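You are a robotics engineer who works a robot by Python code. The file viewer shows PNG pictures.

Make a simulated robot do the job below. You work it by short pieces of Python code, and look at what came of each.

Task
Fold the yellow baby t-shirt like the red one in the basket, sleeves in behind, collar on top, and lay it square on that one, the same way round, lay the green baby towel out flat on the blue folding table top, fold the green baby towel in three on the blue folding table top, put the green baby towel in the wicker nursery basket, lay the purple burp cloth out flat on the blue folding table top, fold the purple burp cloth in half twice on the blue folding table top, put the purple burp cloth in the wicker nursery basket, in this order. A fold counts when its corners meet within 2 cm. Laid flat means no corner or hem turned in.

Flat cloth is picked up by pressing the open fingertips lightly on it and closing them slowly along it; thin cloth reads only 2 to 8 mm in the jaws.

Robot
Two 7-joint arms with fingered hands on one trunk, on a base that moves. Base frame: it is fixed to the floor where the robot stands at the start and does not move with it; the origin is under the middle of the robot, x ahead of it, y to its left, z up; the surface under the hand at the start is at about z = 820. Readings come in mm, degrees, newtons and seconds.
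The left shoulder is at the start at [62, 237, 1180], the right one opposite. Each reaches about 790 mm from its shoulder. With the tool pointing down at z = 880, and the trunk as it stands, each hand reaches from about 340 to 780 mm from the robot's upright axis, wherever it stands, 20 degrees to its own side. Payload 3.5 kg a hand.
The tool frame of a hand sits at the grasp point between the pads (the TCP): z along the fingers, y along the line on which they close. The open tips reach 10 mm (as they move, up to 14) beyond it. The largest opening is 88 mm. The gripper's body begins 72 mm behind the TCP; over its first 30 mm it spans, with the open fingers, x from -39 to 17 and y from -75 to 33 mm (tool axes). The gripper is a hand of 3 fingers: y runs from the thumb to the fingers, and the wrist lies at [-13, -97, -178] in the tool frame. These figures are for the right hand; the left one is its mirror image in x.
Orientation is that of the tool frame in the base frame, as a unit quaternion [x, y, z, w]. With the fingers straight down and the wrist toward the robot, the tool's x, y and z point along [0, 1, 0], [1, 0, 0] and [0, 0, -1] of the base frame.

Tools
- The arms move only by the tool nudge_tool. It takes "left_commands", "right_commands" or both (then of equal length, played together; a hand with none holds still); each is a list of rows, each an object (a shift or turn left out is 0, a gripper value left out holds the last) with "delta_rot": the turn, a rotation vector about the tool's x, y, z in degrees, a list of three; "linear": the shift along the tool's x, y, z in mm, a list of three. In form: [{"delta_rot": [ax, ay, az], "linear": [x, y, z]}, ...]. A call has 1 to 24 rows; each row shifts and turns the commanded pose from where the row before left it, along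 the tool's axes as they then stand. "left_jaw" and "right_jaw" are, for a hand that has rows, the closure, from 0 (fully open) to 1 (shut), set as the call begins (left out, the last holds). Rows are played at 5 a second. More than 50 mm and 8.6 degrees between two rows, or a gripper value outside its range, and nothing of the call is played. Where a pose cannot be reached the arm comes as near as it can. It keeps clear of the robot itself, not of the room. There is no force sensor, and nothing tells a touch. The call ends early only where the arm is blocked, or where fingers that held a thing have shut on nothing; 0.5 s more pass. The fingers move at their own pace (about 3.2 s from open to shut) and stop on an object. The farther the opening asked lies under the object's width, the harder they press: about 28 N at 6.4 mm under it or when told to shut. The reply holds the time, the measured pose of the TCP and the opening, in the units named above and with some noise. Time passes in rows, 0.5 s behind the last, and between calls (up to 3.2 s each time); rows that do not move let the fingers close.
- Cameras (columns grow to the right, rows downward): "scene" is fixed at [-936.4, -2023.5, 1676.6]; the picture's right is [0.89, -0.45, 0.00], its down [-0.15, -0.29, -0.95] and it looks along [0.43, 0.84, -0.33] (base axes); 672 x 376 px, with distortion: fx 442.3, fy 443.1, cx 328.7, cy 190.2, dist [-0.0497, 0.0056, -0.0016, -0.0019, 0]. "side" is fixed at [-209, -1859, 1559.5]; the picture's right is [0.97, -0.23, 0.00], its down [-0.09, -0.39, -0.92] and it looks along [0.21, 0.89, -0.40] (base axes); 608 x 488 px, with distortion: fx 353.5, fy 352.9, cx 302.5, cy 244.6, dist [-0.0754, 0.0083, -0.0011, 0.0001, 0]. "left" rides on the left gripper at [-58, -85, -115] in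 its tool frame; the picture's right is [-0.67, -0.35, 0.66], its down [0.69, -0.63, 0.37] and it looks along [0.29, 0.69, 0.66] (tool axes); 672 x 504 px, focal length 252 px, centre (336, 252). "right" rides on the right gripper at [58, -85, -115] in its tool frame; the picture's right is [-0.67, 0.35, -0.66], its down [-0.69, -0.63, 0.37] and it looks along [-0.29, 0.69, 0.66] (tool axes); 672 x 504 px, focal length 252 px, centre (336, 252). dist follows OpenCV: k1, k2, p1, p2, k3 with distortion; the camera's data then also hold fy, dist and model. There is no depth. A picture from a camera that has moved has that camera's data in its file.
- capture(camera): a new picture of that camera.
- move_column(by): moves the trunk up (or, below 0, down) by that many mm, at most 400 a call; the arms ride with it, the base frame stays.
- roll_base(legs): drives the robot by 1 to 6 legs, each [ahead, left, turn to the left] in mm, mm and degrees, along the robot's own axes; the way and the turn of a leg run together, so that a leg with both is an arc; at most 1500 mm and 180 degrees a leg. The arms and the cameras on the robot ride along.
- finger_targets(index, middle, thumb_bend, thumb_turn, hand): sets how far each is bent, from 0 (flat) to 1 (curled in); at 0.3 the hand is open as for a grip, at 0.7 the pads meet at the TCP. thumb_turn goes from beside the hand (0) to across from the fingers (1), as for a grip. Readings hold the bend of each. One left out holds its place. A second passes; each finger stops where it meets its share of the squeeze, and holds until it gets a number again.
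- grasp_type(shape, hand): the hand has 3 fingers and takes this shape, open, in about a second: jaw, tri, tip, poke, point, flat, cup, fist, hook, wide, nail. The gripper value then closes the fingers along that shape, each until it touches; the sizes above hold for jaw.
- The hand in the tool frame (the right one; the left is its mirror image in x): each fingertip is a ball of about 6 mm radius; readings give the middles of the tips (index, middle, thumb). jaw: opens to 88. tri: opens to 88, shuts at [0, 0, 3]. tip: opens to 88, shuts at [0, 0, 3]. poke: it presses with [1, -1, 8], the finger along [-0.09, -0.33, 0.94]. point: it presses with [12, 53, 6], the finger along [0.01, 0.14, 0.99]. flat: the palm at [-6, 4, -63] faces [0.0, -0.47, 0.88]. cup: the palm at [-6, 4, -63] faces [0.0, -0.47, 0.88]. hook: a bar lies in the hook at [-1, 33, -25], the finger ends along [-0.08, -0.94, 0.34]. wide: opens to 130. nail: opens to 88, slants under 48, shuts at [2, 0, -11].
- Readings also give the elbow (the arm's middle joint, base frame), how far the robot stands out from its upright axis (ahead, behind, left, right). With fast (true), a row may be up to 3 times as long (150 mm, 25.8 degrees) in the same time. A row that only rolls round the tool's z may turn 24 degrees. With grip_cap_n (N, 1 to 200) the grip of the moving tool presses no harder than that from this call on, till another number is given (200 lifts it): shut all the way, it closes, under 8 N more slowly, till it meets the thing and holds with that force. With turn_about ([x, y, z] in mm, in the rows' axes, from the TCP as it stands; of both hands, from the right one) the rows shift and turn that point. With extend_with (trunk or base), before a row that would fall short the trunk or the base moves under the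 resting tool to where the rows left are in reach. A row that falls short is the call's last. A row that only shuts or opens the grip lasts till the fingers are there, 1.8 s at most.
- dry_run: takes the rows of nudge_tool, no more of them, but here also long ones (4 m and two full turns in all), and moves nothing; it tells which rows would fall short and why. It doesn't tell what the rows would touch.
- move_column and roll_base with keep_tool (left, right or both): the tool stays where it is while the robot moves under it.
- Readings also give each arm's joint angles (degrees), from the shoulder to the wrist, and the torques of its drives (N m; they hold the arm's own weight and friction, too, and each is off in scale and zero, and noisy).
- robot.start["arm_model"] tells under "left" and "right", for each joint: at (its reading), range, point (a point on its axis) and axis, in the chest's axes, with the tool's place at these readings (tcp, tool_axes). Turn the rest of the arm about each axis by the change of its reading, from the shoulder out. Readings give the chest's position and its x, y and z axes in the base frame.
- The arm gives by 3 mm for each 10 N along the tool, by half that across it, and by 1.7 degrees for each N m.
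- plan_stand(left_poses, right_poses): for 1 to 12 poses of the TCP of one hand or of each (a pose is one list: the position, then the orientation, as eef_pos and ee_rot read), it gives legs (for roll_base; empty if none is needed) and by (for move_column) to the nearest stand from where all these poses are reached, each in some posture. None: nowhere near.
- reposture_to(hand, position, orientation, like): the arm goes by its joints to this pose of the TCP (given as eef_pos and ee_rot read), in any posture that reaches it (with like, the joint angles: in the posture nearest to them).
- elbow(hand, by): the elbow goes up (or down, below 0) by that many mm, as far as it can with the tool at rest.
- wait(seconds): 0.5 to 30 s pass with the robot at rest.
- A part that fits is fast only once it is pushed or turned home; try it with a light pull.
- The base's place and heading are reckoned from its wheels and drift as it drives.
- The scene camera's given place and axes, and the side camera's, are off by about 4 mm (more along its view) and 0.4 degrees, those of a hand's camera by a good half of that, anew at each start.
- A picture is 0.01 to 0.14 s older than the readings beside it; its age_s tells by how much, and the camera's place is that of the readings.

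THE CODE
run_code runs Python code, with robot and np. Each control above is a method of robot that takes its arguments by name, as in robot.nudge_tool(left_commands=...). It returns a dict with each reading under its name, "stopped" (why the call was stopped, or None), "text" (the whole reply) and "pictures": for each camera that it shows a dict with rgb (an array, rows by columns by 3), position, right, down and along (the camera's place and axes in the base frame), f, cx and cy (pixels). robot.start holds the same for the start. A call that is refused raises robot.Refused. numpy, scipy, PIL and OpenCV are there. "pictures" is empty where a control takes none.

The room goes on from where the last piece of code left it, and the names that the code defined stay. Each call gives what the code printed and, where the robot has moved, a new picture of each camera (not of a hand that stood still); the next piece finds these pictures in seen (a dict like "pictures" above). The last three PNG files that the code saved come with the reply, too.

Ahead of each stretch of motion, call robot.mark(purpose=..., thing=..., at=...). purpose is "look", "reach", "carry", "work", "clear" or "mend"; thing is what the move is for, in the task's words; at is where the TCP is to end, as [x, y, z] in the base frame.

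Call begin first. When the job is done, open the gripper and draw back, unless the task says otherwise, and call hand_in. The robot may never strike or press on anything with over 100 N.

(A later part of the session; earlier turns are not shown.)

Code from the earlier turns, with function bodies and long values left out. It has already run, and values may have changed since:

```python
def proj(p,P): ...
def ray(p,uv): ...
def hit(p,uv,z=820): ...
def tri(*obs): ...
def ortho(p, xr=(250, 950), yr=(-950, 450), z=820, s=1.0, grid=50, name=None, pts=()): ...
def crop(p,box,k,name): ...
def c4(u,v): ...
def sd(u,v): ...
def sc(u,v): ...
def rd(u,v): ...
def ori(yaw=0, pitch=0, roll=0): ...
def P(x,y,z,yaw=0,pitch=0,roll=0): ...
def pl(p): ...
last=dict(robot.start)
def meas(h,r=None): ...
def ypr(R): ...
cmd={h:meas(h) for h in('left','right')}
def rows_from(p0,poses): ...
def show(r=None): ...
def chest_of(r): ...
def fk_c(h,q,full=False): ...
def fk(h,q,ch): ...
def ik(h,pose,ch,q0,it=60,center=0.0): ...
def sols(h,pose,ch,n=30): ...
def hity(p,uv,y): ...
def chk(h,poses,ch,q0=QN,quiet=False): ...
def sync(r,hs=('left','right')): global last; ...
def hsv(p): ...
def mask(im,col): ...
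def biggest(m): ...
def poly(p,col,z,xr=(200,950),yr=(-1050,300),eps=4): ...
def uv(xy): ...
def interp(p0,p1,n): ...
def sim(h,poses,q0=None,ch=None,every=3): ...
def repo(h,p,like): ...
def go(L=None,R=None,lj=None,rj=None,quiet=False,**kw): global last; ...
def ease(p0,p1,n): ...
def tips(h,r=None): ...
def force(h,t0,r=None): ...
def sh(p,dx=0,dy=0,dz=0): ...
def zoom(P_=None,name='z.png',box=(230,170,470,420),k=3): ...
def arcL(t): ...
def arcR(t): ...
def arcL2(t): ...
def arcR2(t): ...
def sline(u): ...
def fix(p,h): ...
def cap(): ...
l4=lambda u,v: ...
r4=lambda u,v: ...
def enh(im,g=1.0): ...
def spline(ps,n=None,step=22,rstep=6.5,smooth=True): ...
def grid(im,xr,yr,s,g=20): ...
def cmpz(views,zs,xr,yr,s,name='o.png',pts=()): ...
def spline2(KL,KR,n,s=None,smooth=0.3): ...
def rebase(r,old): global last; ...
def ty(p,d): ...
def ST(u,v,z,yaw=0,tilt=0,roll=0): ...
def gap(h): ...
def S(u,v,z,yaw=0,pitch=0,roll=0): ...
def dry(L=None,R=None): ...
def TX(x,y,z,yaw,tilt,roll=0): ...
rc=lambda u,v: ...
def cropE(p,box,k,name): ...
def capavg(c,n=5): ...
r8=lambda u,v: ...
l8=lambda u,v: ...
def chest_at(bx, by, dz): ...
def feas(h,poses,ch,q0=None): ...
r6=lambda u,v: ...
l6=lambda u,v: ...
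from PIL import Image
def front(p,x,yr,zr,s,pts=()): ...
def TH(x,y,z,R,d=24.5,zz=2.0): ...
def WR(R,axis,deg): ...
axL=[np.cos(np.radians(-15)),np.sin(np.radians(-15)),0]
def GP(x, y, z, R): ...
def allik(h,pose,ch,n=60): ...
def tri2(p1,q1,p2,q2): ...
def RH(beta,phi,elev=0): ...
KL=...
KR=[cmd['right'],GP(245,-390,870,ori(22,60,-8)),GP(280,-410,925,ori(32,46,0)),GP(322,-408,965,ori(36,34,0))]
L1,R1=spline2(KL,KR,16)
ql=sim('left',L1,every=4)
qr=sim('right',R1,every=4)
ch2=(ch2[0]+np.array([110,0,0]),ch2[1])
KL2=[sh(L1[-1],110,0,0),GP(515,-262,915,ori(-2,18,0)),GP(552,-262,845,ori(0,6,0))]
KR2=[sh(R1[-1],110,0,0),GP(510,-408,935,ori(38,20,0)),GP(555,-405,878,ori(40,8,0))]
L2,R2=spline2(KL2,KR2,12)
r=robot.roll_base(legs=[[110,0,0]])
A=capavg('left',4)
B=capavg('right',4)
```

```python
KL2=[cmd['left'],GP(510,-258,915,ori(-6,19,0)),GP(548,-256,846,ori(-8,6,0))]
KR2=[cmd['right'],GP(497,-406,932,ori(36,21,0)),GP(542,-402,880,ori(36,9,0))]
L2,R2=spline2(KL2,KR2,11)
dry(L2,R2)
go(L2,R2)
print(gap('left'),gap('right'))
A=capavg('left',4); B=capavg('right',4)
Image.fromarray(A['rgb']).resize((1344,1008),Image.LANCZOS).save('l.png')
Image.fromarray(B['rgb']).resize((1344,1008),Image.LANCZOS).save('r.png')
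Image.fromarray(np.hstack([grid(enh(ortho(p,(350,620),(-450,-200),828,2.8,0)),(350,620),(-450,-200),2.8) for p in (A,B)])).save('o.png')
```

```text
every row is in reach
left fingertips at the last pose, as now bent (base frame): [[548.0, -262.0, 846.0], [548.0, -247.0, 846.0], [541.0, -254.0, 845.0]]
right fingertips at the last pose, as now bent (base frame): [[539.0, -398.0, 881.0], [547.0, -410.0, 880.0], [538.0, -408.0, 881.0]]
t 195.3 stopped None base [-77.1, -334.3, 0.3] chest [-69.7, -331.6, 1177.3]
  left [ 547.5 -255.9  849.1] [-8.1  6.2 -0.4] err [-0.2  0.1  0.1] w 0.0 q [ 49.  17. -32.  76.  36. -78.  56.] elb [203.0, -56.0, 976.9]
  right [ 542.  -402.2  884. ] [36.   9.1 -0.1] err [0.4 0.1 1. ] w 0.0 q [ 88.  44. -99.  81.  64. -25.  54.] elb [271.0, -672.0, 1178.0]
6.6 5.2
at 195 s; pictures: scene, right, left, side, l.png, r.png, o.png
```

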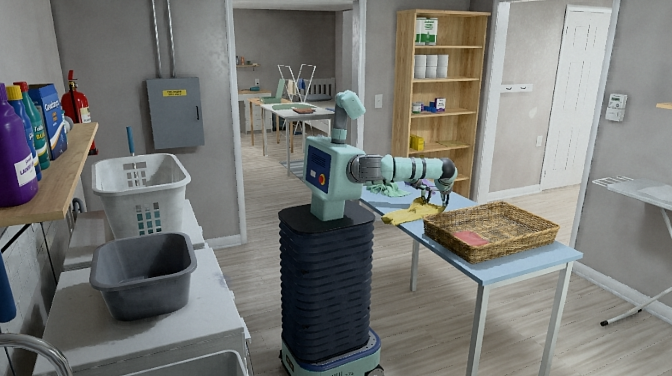

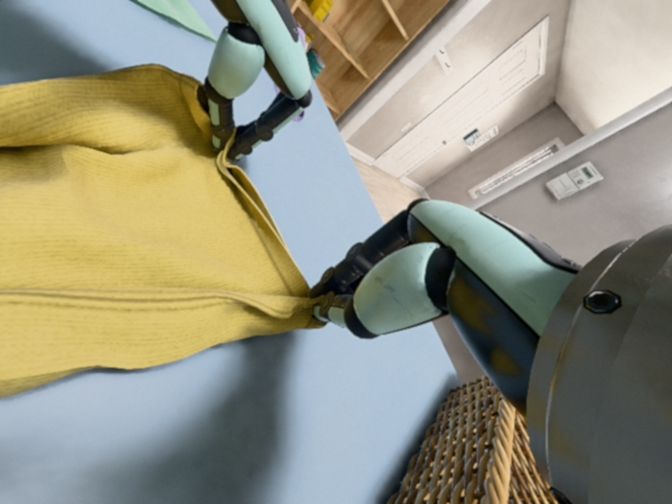

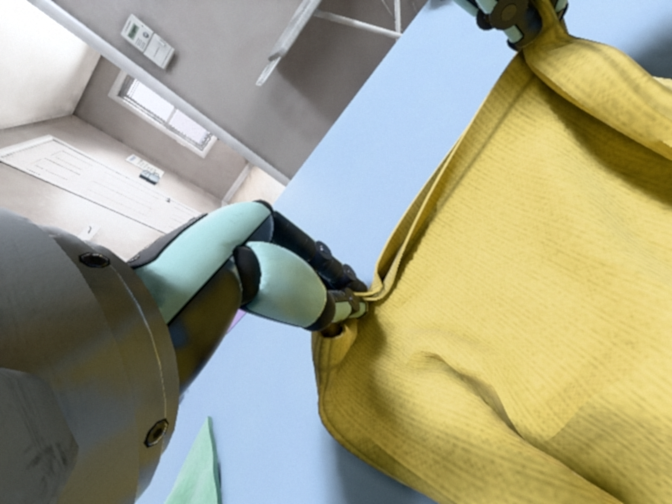

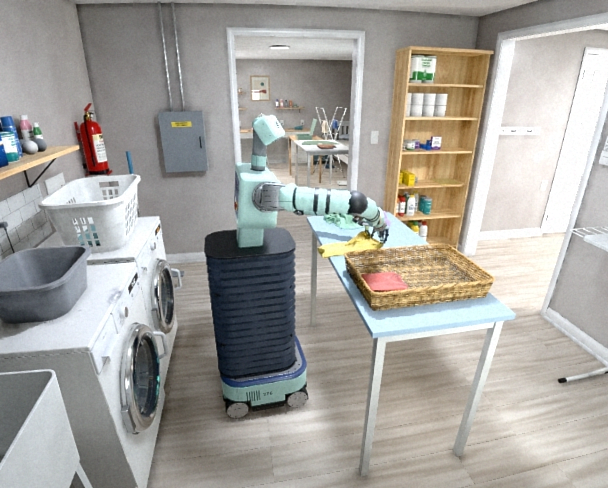

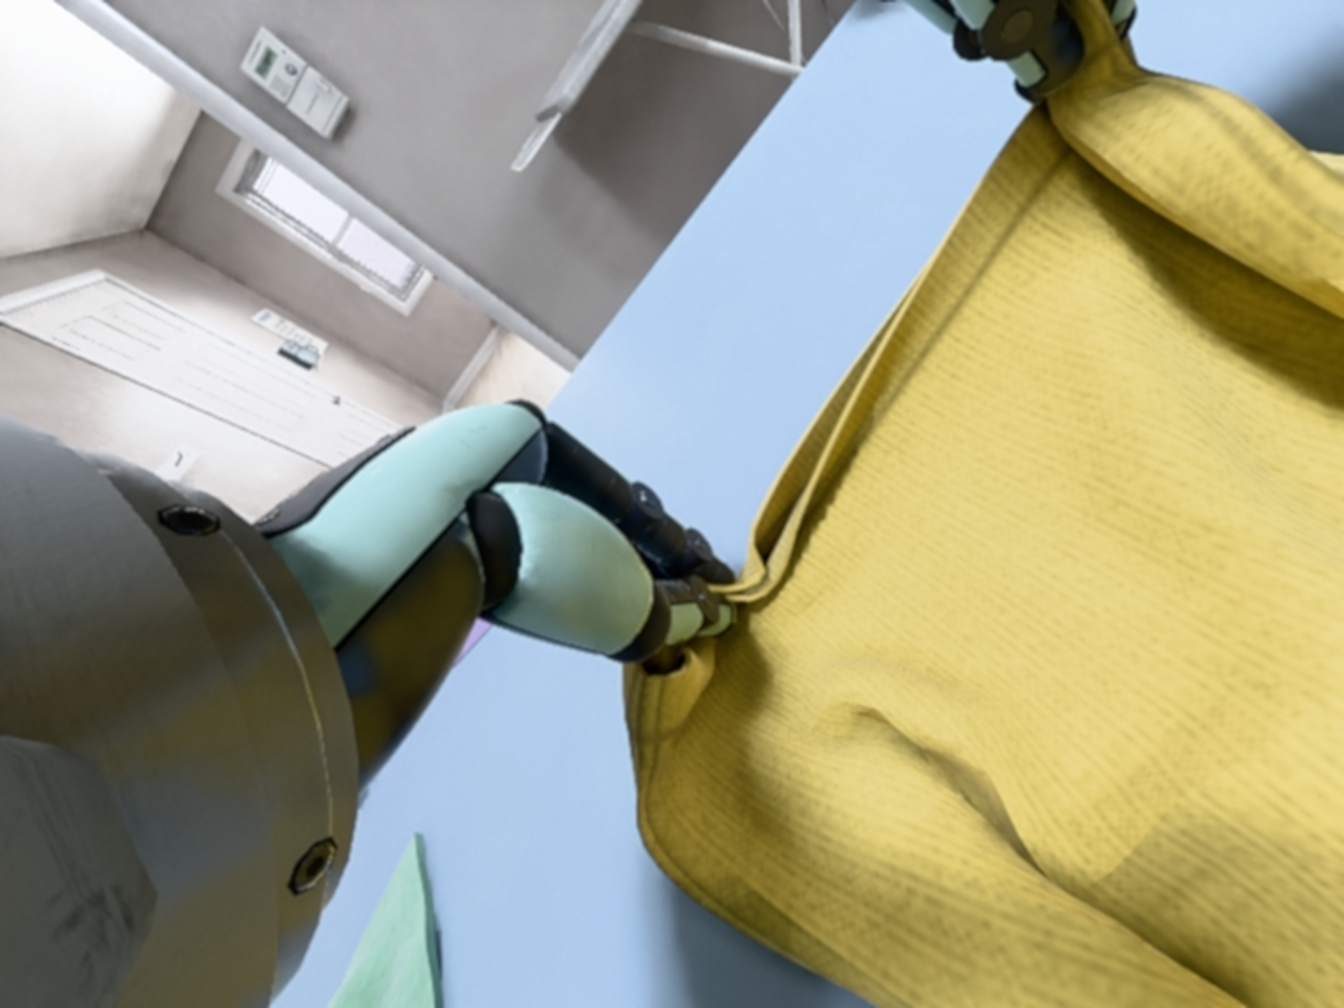

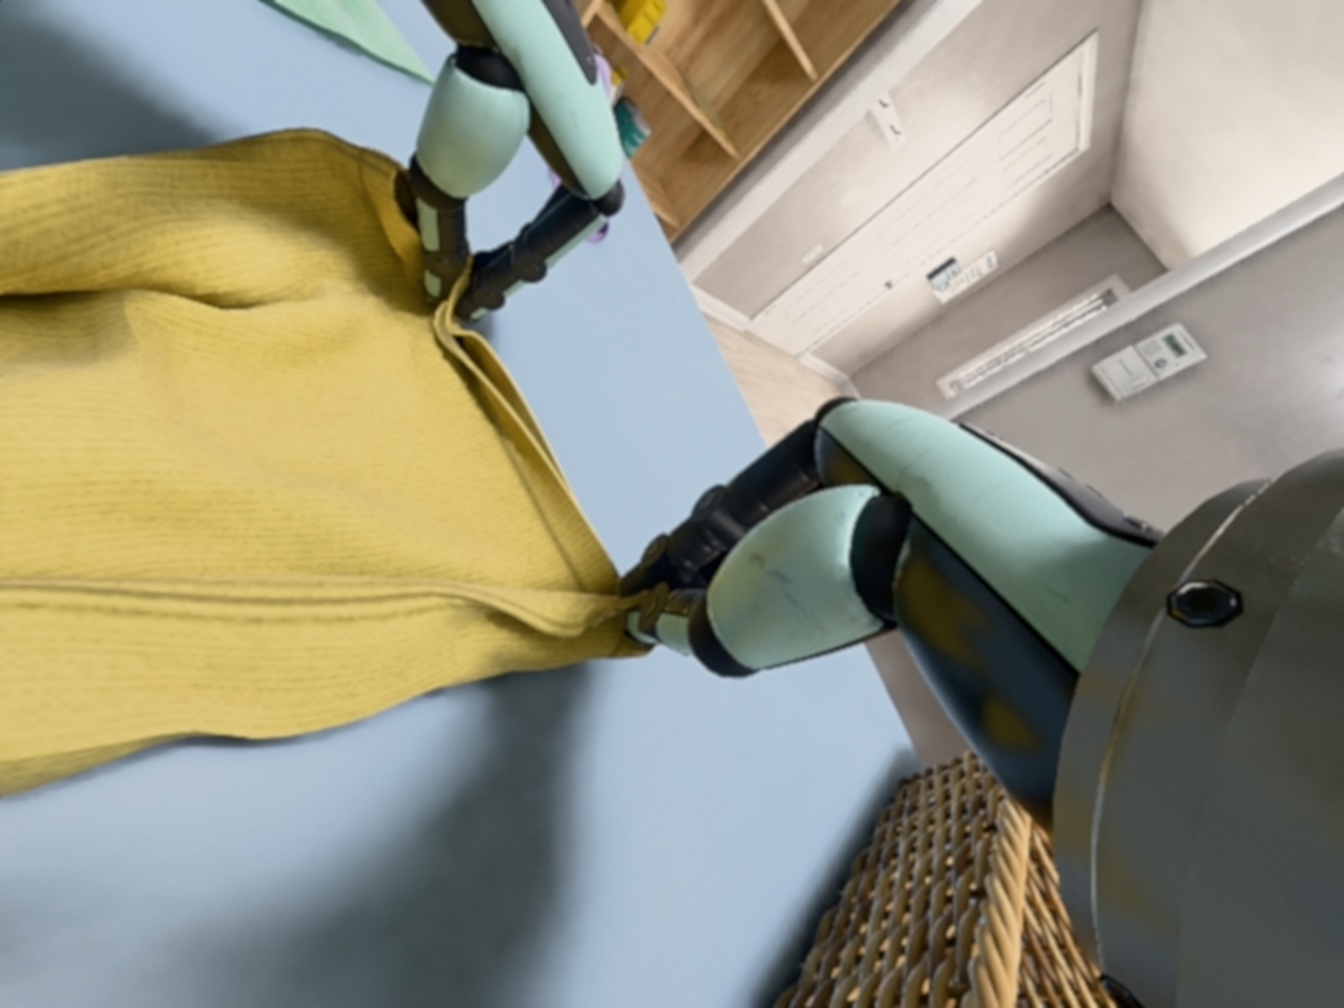

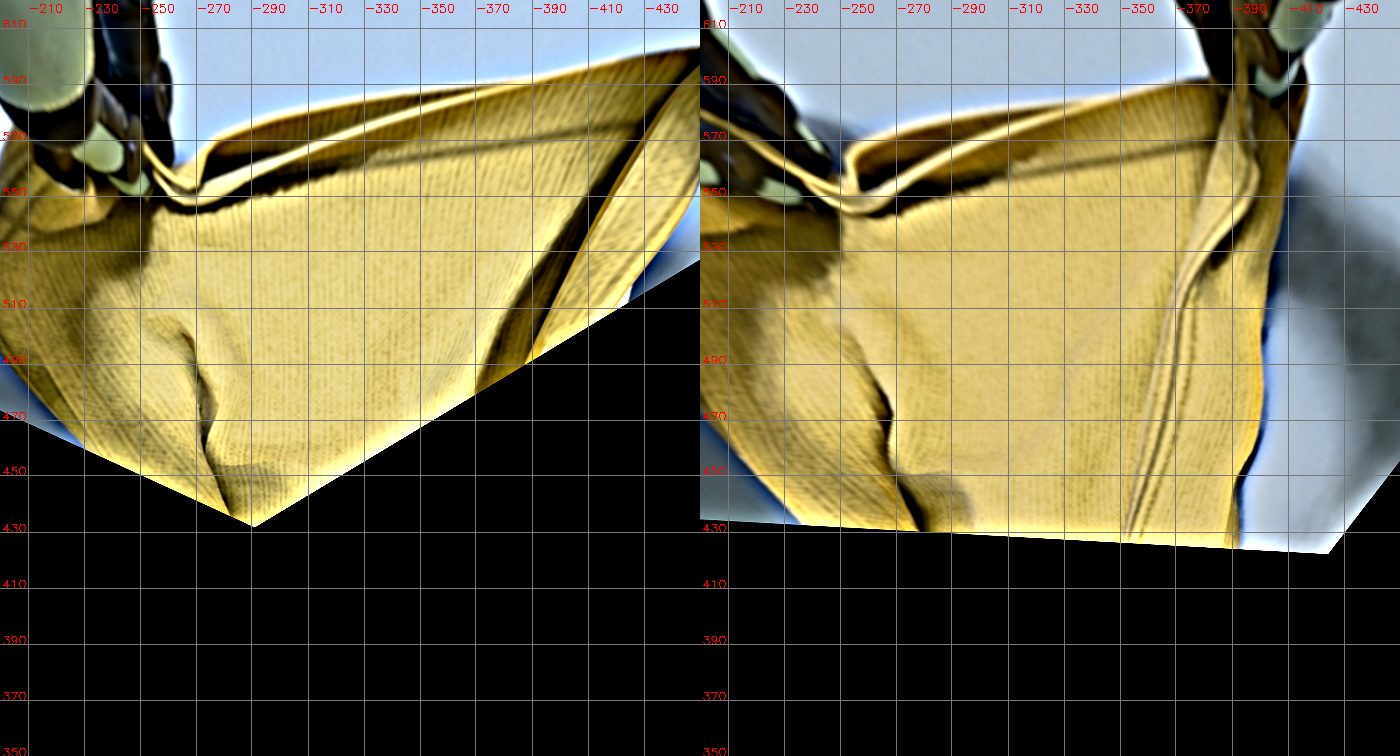

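```python
KL2=[cmd['left'],GP(552,-255,843,ori(-14,5,0)),GP(556,-255,840,ori(-20,5,0)),GP(558,-255,838,ori(-24,5,0))]
KR2=[cmd['right'],GP(547,-390,866,ori(39,8,0)),GP(552,-372,849,ori(42,7,0)),GP(555,-357,838,ori(44,6,0))]
L2,R2=spline2(KL2,KR2,8)
dry(L2,R2)
robot.mark(purpose='mend',thing='yellow baby t-shirt (right hem flap)',at=[555,-357,840])
go(L2,R2)
print(gap('left'),gap('right'))
A=capavg('left',4); B=capavg('right',4)
Image.fromarray(A['rgb']).resize((1344,1008),Image.LANCZOS).save('l.png')
Image.fromarray(B['rgb']).resize((1344,1008),Image.LANCZOS).save('r.png')
Image.fromarray(np.hstack([grid(enh(ortho(p,(400,620),(-440,-190),828,2.8,0)),(400,620),(-440,-190),2.8) for p in (A,B)])).save('o.png')
```

```text
every row is in reach
left fingertips at the last pose, as now bent (base frame): [[556.0, -261.0, 838.0], [560.0, -246.0, 838.0], [552.0, -251.0, 837.0]]
right fingertips at the last pose, as now bent (base frame): [[552.0, -354.0, 839.0], [561.0, -364.0, 838.0], [553.0, -363.0, 839.0]]
t 198.6 stopped None base [-77.1, -334.3, 0.3] chest [-69.3, -331.2, 1176.8]
  left [ 558.  -254.8  840.8] [-23.8   5.   -0.4] err [ 0.2  0.1 -0.2] w 0.0 q [ 52.  20. -33.  70.  50. -67.  33.] elb [215.0, -43.0, 994.0]
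  right [ 556.2 -357.8  842.2] [43.9  6.   0. ] err [ 1.4 -0.6  1.2] w 0.0 q [  87.   30. -103.   62.  100.  -20.   13.] elb [285.0, -609.0, 1150.0]
6.2 5.9
at 199 s; pictures: scene, right, left, side, l.png, r.png, o.png
```

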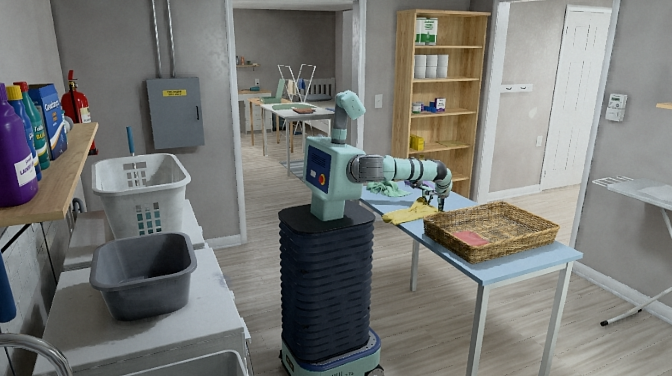

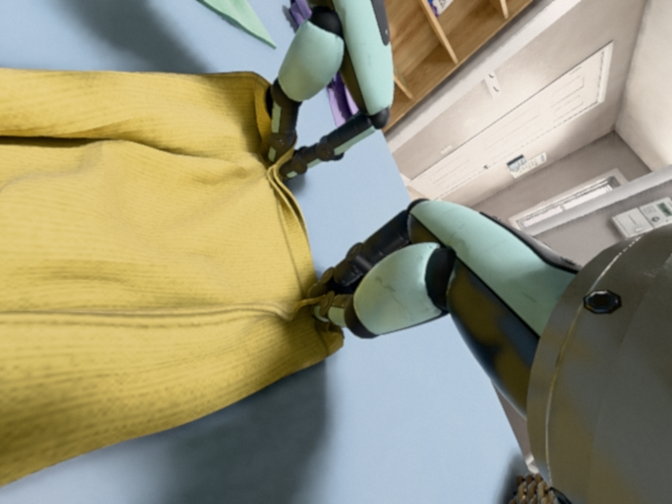

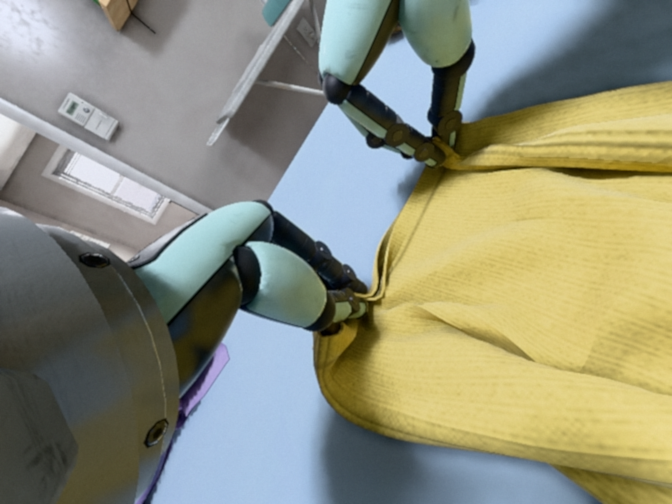

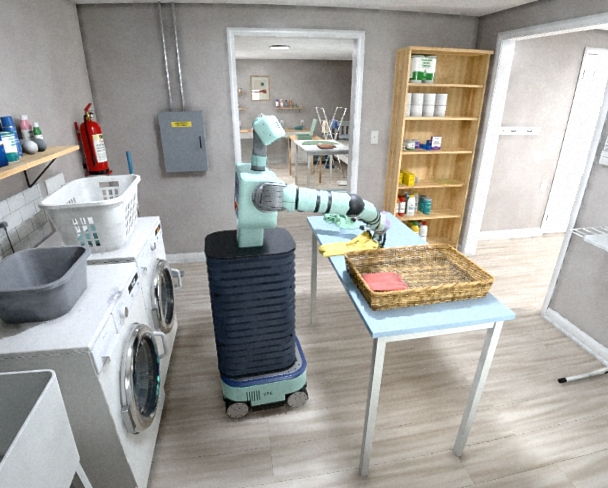

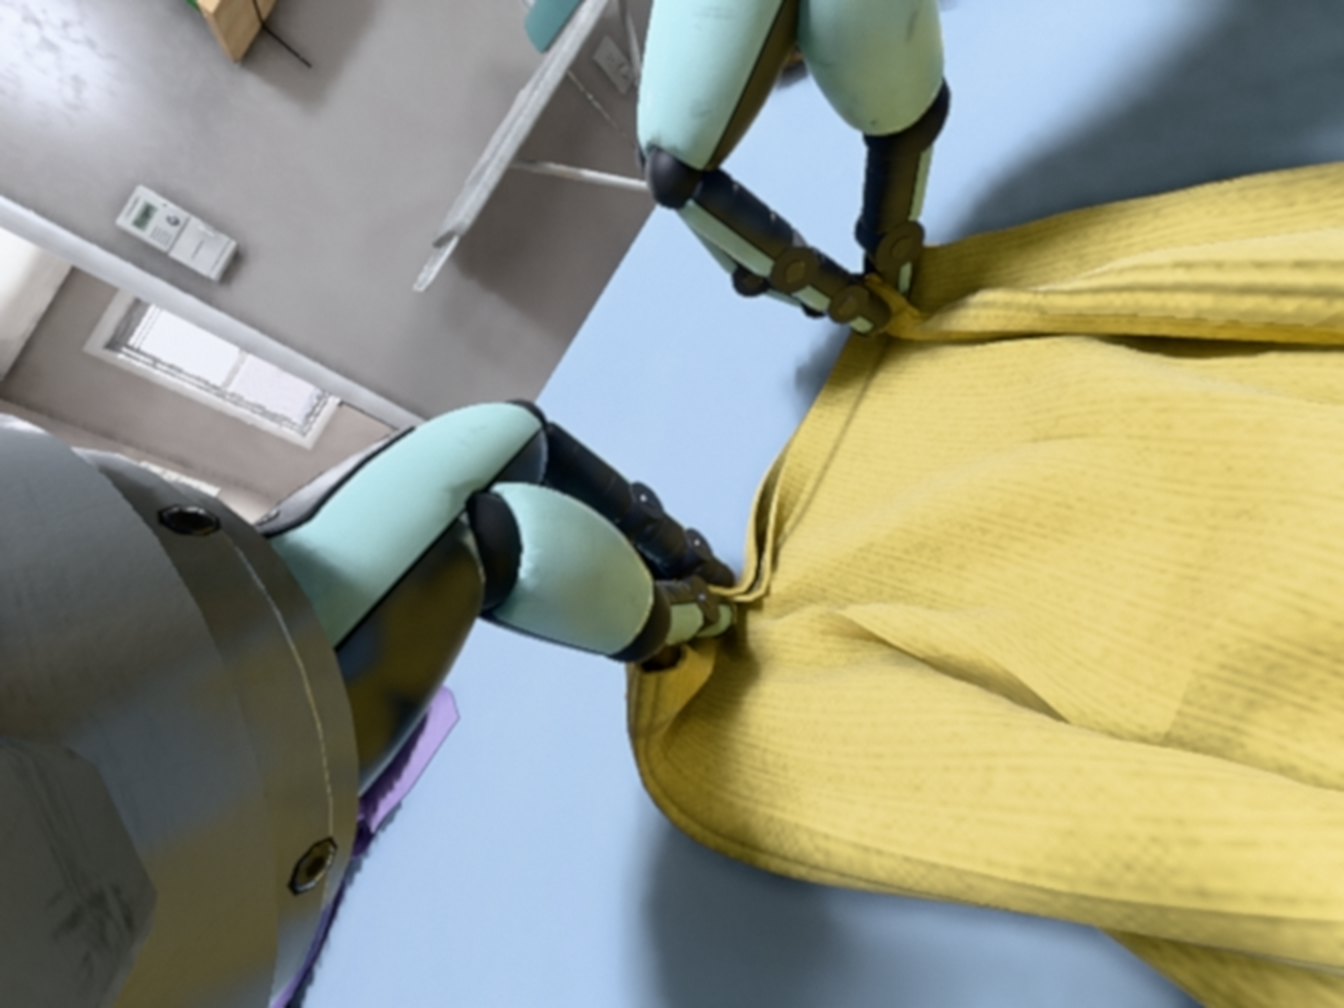

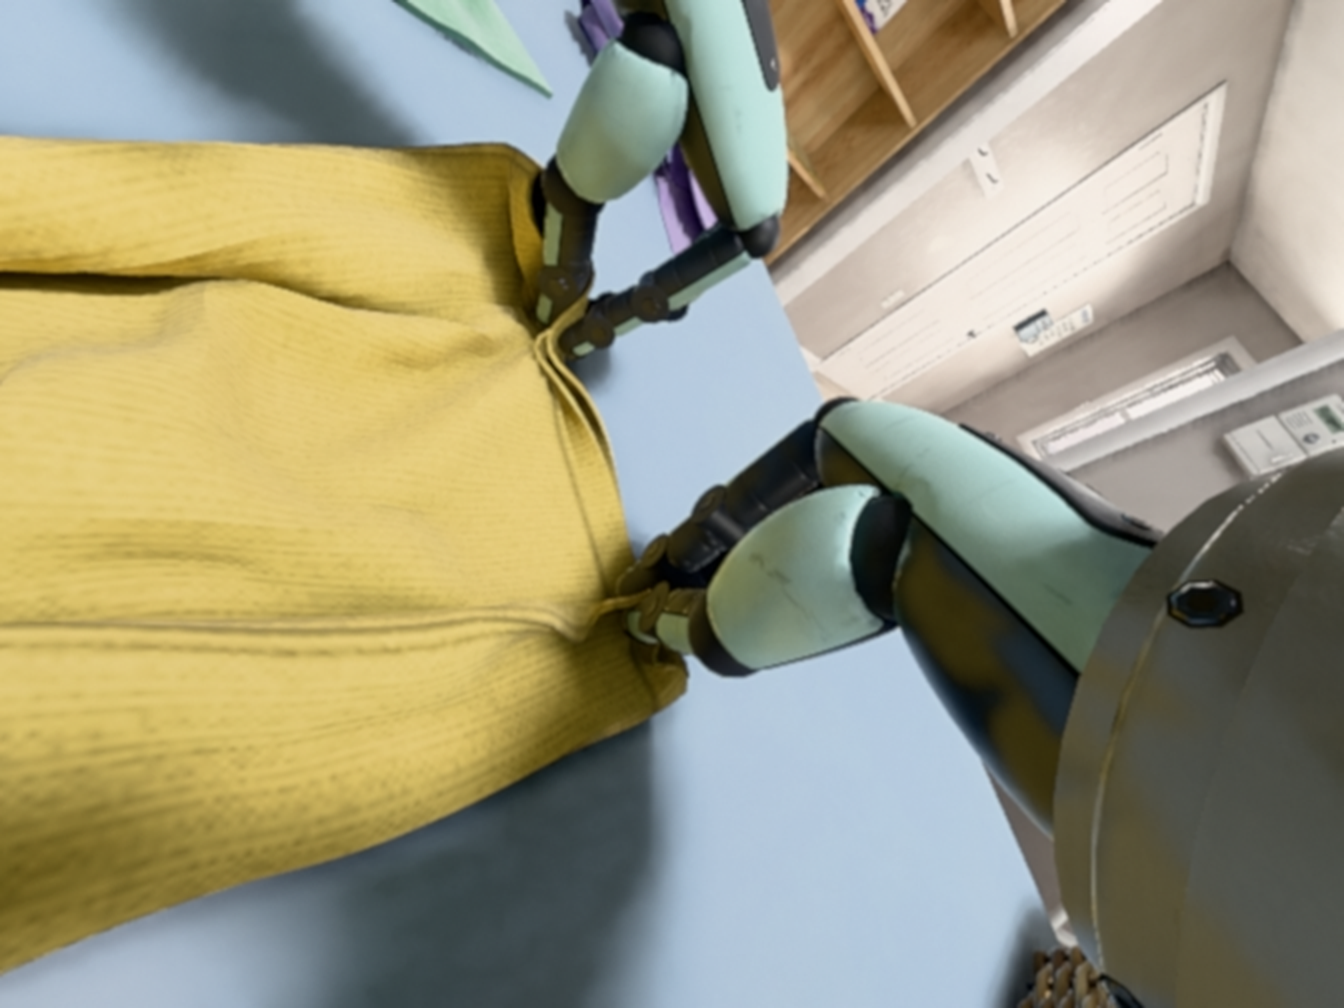

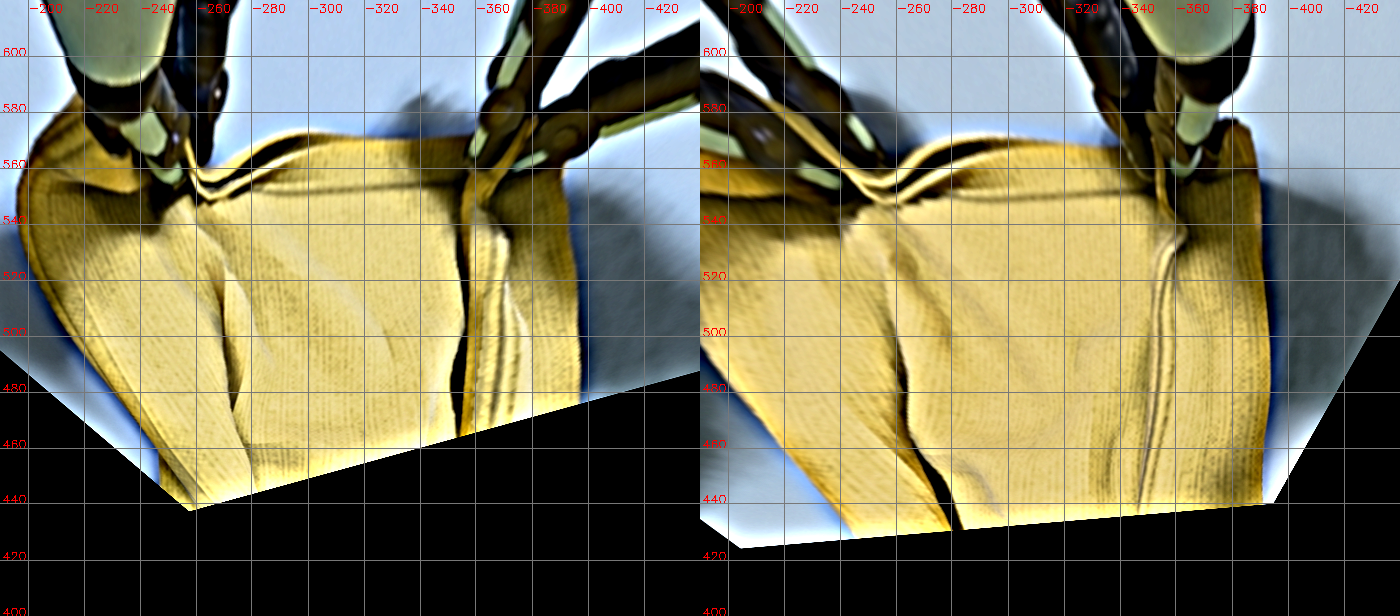

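```python
pl_,pr_=cmd['left'],cmd['right']
Lo=interp(pl_,sh(ty(pl_,9),0,0,3),5); Ro=interp(pr_,sh(ty(pr_,9),0,0,1),5)
Lo+=spline([Lo[-1],P(571,-256,868,-28,5),P(566,-245,900,-35,5)],5)
Ro+=spline([Ro[-1],P(566,-353,860,40,5),P(572,-372,890,28,3)],5)
robot.mark(purpose='mend',thing='yellow baby t-shirt (hem flaps)',at=[570,-310,895])
go(Lo,Ro,lj=0.68,rj=0.68)
A=capavg('left',5); B=capavg('right',5)
Image.fromarray(A['rgb']).resize((1344,1008),Image.LANCZOS).save('l.png')
Image.fromarray(B['rgb']).resize((1344,1008),Image.LANCZOS).save('r.png')
Image.fromarray(np.hstack([grid(enh(ortho(p,(420,620),(-420,-170),830,2.8,0)),(420,620),(-420,-170),2.8) for p in (A,B)])).save('o.png')
```

```text
t 201.6 stopped None base [-77.1, -334.3, 0.3] chest [-69.1, -330.9, 1176.3]
  left [ 566.1 -244.4  899.8] [-35.    5.3  -0.4] err [ 0.1  0.6 -0.2] w 29.0 q [ 57.  25. -31.  71.  66. -72.  19.] elb [233.0, -26.0, 1024.0]
  right [ 572.7 -371.6  890.9] [27.8  3.4 -0.1] err [0.7 0.4 0.9] w 29.8 q [ 101.   30. -118.   66.   90.  -23.   52.] elb [290.0, -587.0, 1216.0]
at 202 s; pictures: scene, right, left, side, l.png, r.png, o.png
```

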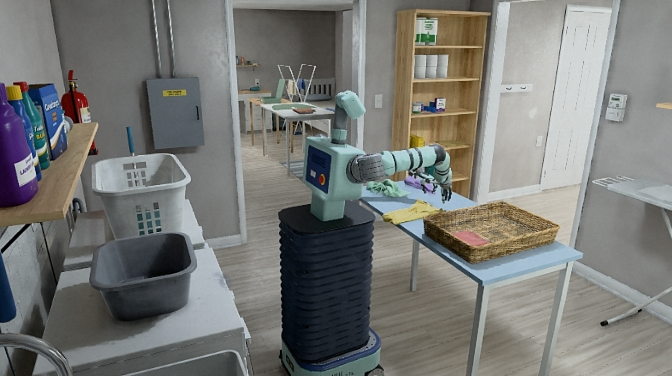

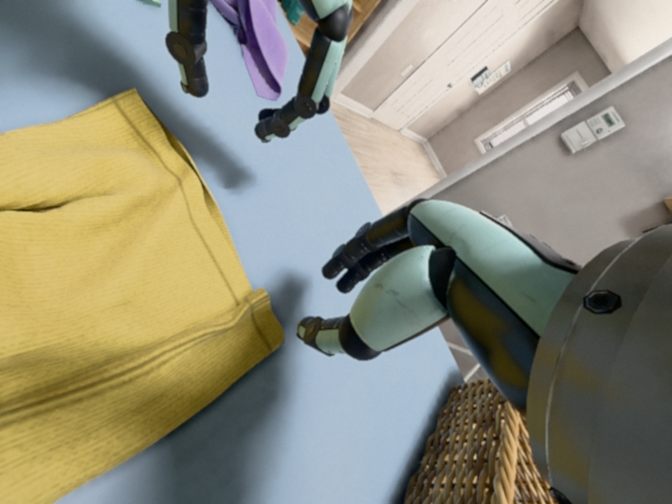

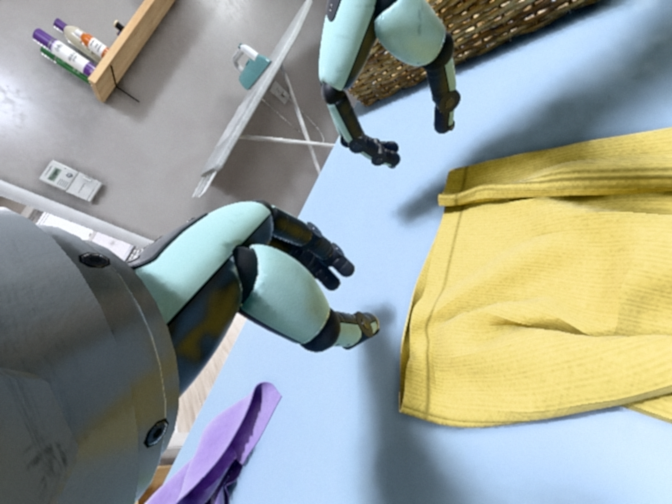

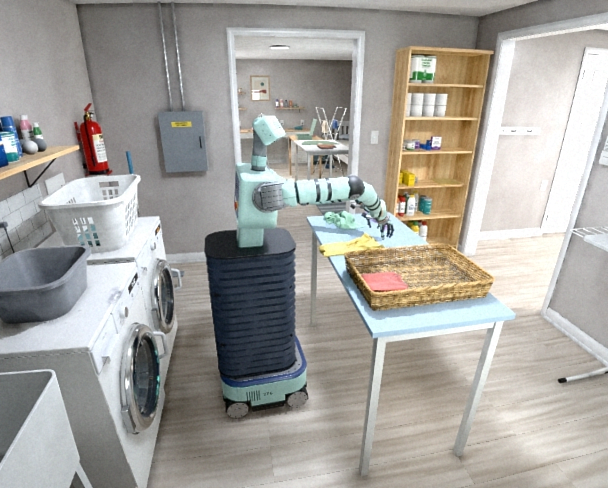

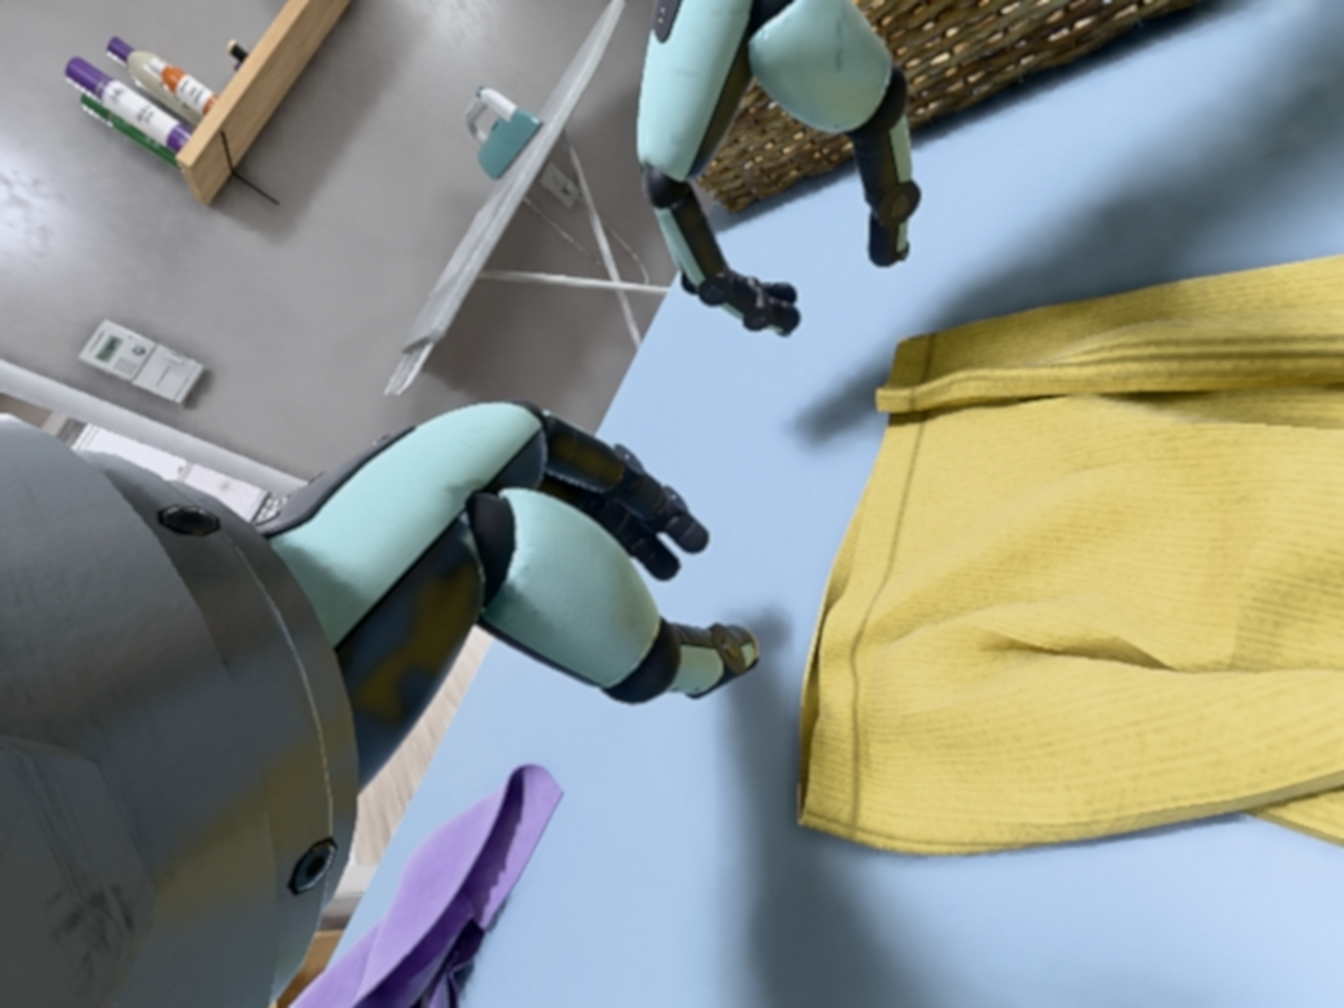

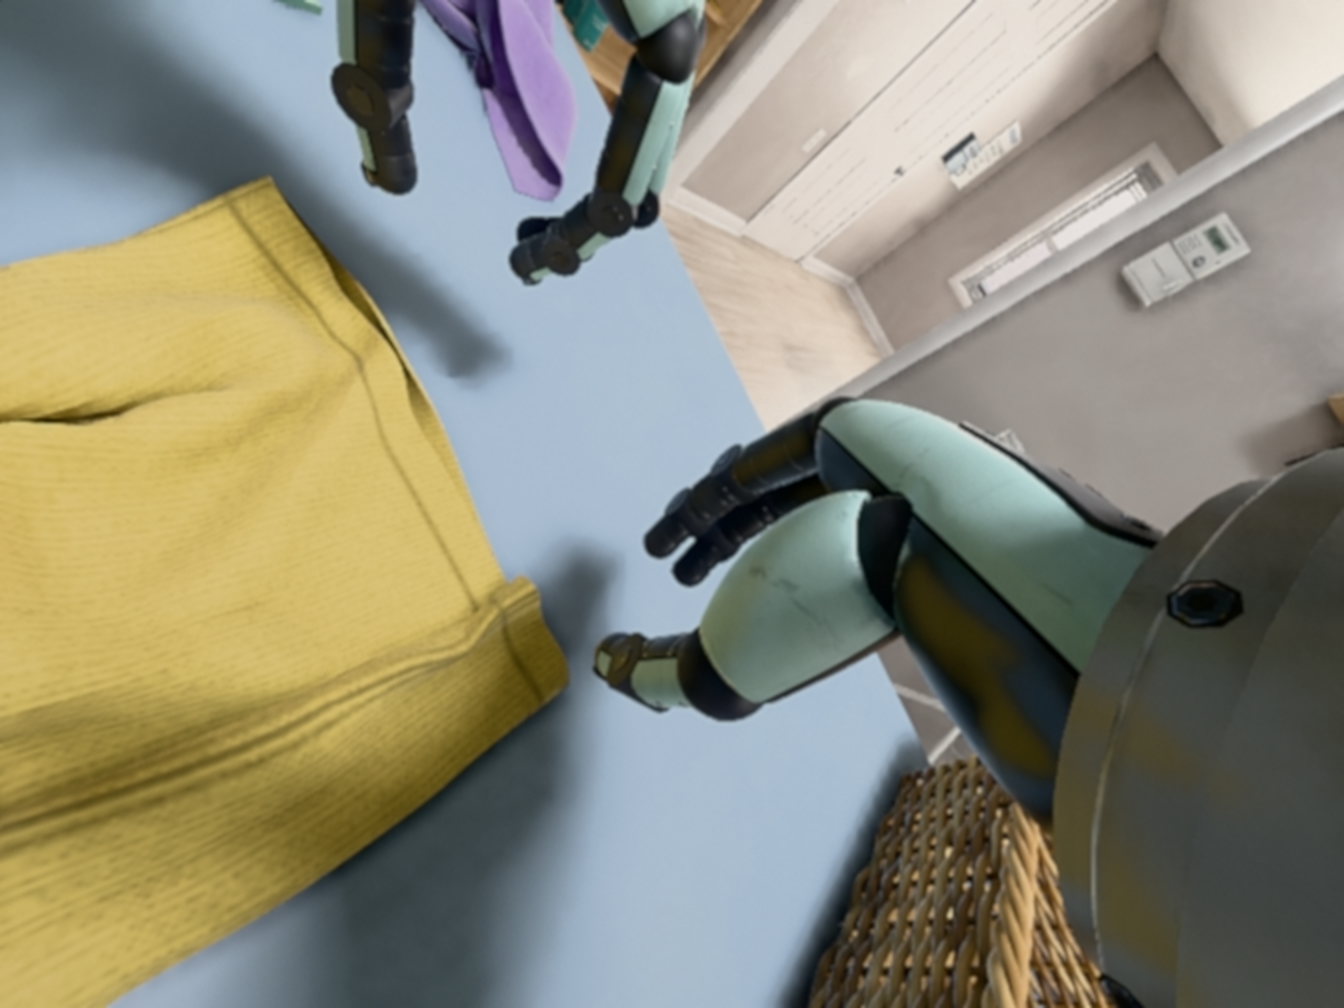

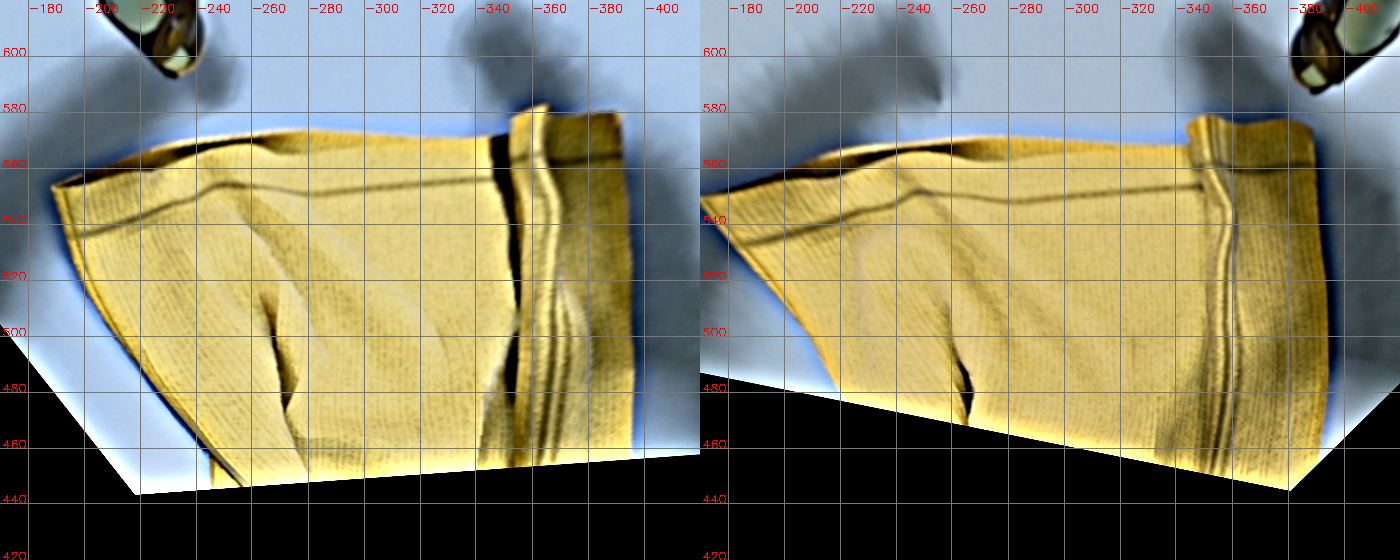

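```python
def t2(a,b): 
    r=tri((A,np.array(a)/2.),(B,np.array(b)/2.)); return r[0].round(1),np.round(r[1],1)
cropE(A,(400,140,520,230),10,'a.png'); cropE(B,(200,270,320,360),10,'b.png')
print('left seam corner',t2((799,823),(271,178)))
print('left hem line at seam',t2((855,838),(228,198)))
print('right seam corner',t2((877,392),(527,580)))
print('right seam hemline',t2((922,392),(500,608)))
print('fold corner',t2((900,342),(568,680)))
print('hemline bump',t2((856,660),(357,358)))
```

```text
left seam corner (array([ 539.6, -194.4,  852.5]), array([0.9, 0.9]))
left hem line at seam (array([ 527.9, -197.6,  843.5]), array([0.2, 0.2]))
right seam corner (array([ 565.9, -348.2,  849.2]), array([1.5, 1.5]))
right seam hemline (array([ 554.7, -352.9,  841.2]), array([0.6, 0.6]))
fold corner (array([ 575.6, -387.1,  831.7]), array([1.6, 1.6]))
hemline bump (array([ 552.4, -246.5,  828.4]), array([0., 0.]))
at 202 s; pictures: a.png, b.png
```

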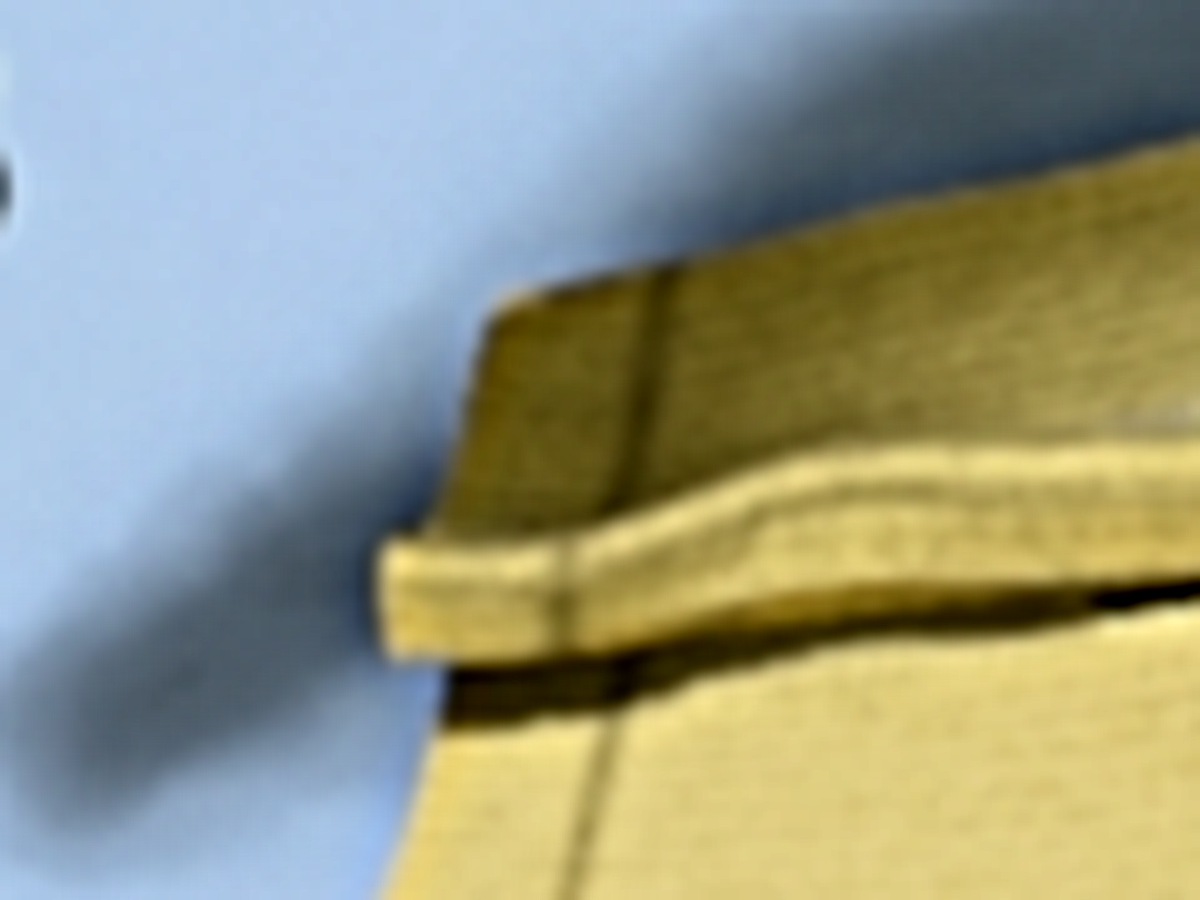

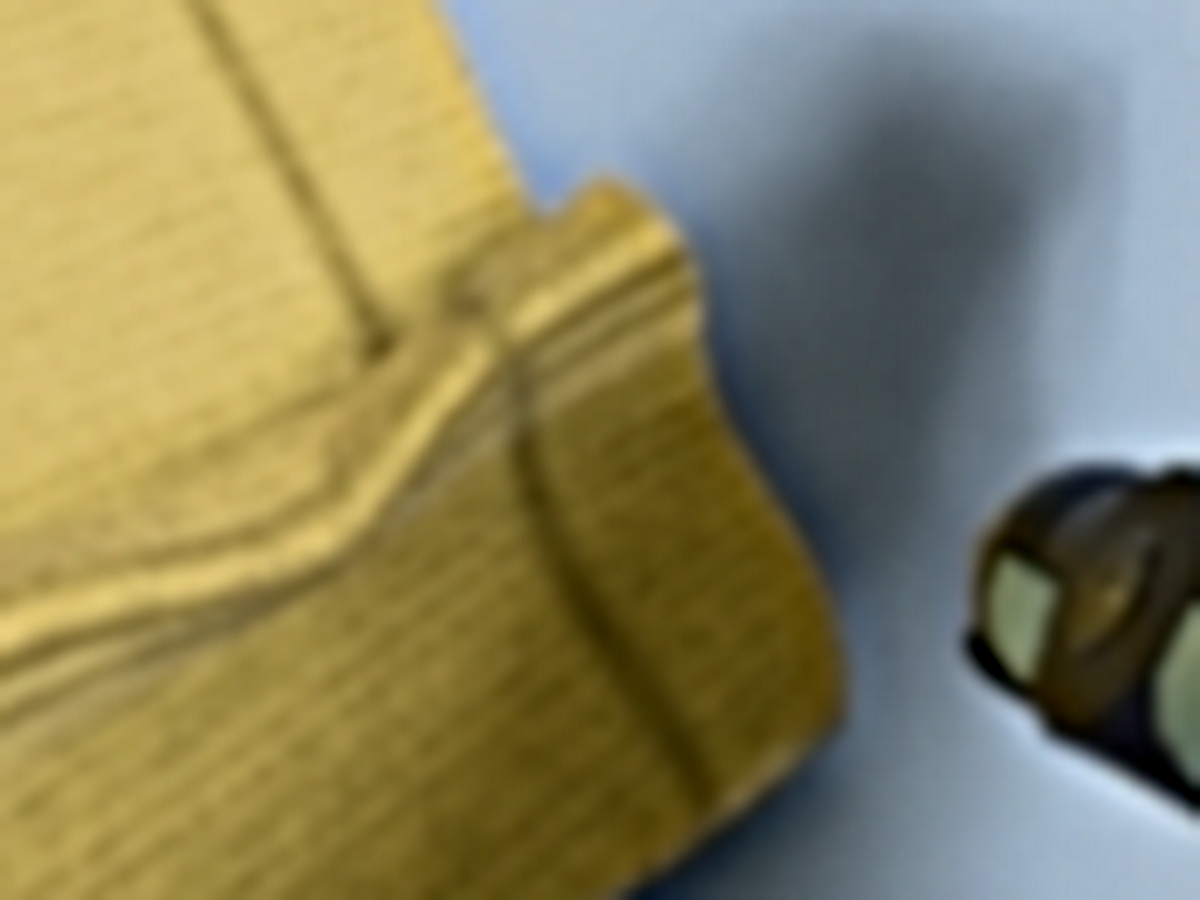

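```python
robot.mark(purpose='mend',thing='yellow baby t-shirt (hem flaps)',at=[550,-290,840])
r=robot.roll_base(legs=[[45,0,0]],keep_tool='both'); sync(r); show()
def FI(x,y,z,R,d=21,zz=3.0,h='right'):
    # pose from the middle between the two fingertips
    return (np.array([x,y,z],float)-R.apply([-2 if h=='right' else 2,d,zz]),R)
RLg=ori(-80,25,0); RRg=ori(18,-17,0)
gL=GP(537,-204,843,RLg)
KL=[cmd['left'],GP(548,-212,885,ori(-62,16,0)),sh(gL,0,4,16),gL]
KR=[cmd['right'],FI(588,-368,868,ori(22,-8,0)),FI(586,-368,842,RRg),FI(582,-369,832,RRg)]
L1,R1=spline2(KL,KR,11)
sim('left',L1,every=6); sim('right',R1,every=6); dry(L1,R1)
```

```text
t 203.6 stopped None base [-30.8, -330.2, -0.0] chest [-23.9, -330.7, 1176.3]
  left [ 566.7 -244.7  899.5] [-35.    5.3  -0.4] err [0. 0. 0.] w 29.0 q [ 51.  28. -31.  86.  65. -77.  28.] elb [255.0, -1.0, 1003.0]
  right [ 572.1 -371.6  890.4] [27.8  3.3 -0.2] err [0. 0. 0.] w 29.8 q [ 103.   35. -116.   82.   66.  -28.   79.] elb [330.0, -613.0, 1232.0]
   left [ 547.2 -210.7  887.4] [-62.6  16.3  -0. ] q [ 45.  33. -25.  79.  97. -69. -22.] e 0 a 0 elb [232.  35. 992.]
   left [ 536.8 -202.8  845.7] [-80.  25.   0.] q [ 46.  28. -20.  59. 120. -83. -54.] e 0 a 0 elb [239.  10. 985.]
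   right [ 568.3 -373.8  873.3] [21.9 -8.3  0. ] q [ 103.   28. -119.   71.  101.  -35.   58.] e 0 a 0 elb [ 336. -577. 1224.]
   right [ 563.1 -373.   841. ] [ 18. -17.  -0.] q [  97.   23. -115.   58.  115.  -46.   50.] e 0 a 0 elb [ 338. -557. 1185.]
every row is in reach
left fingertips at the last pose, as now bent (base frame): [[535.0, -223.0, 852.0], [549.0, -220.0, 852.0], [533.0, -185.0, 835.0]]
right fingertips at the last pose, as now bent (base frame): [[579.0, -363.0, 833.0], [584.0, -376.0, 833.0], [544.0, -380.0, 846.0]]
at 204 s; pictures: scene, side
```

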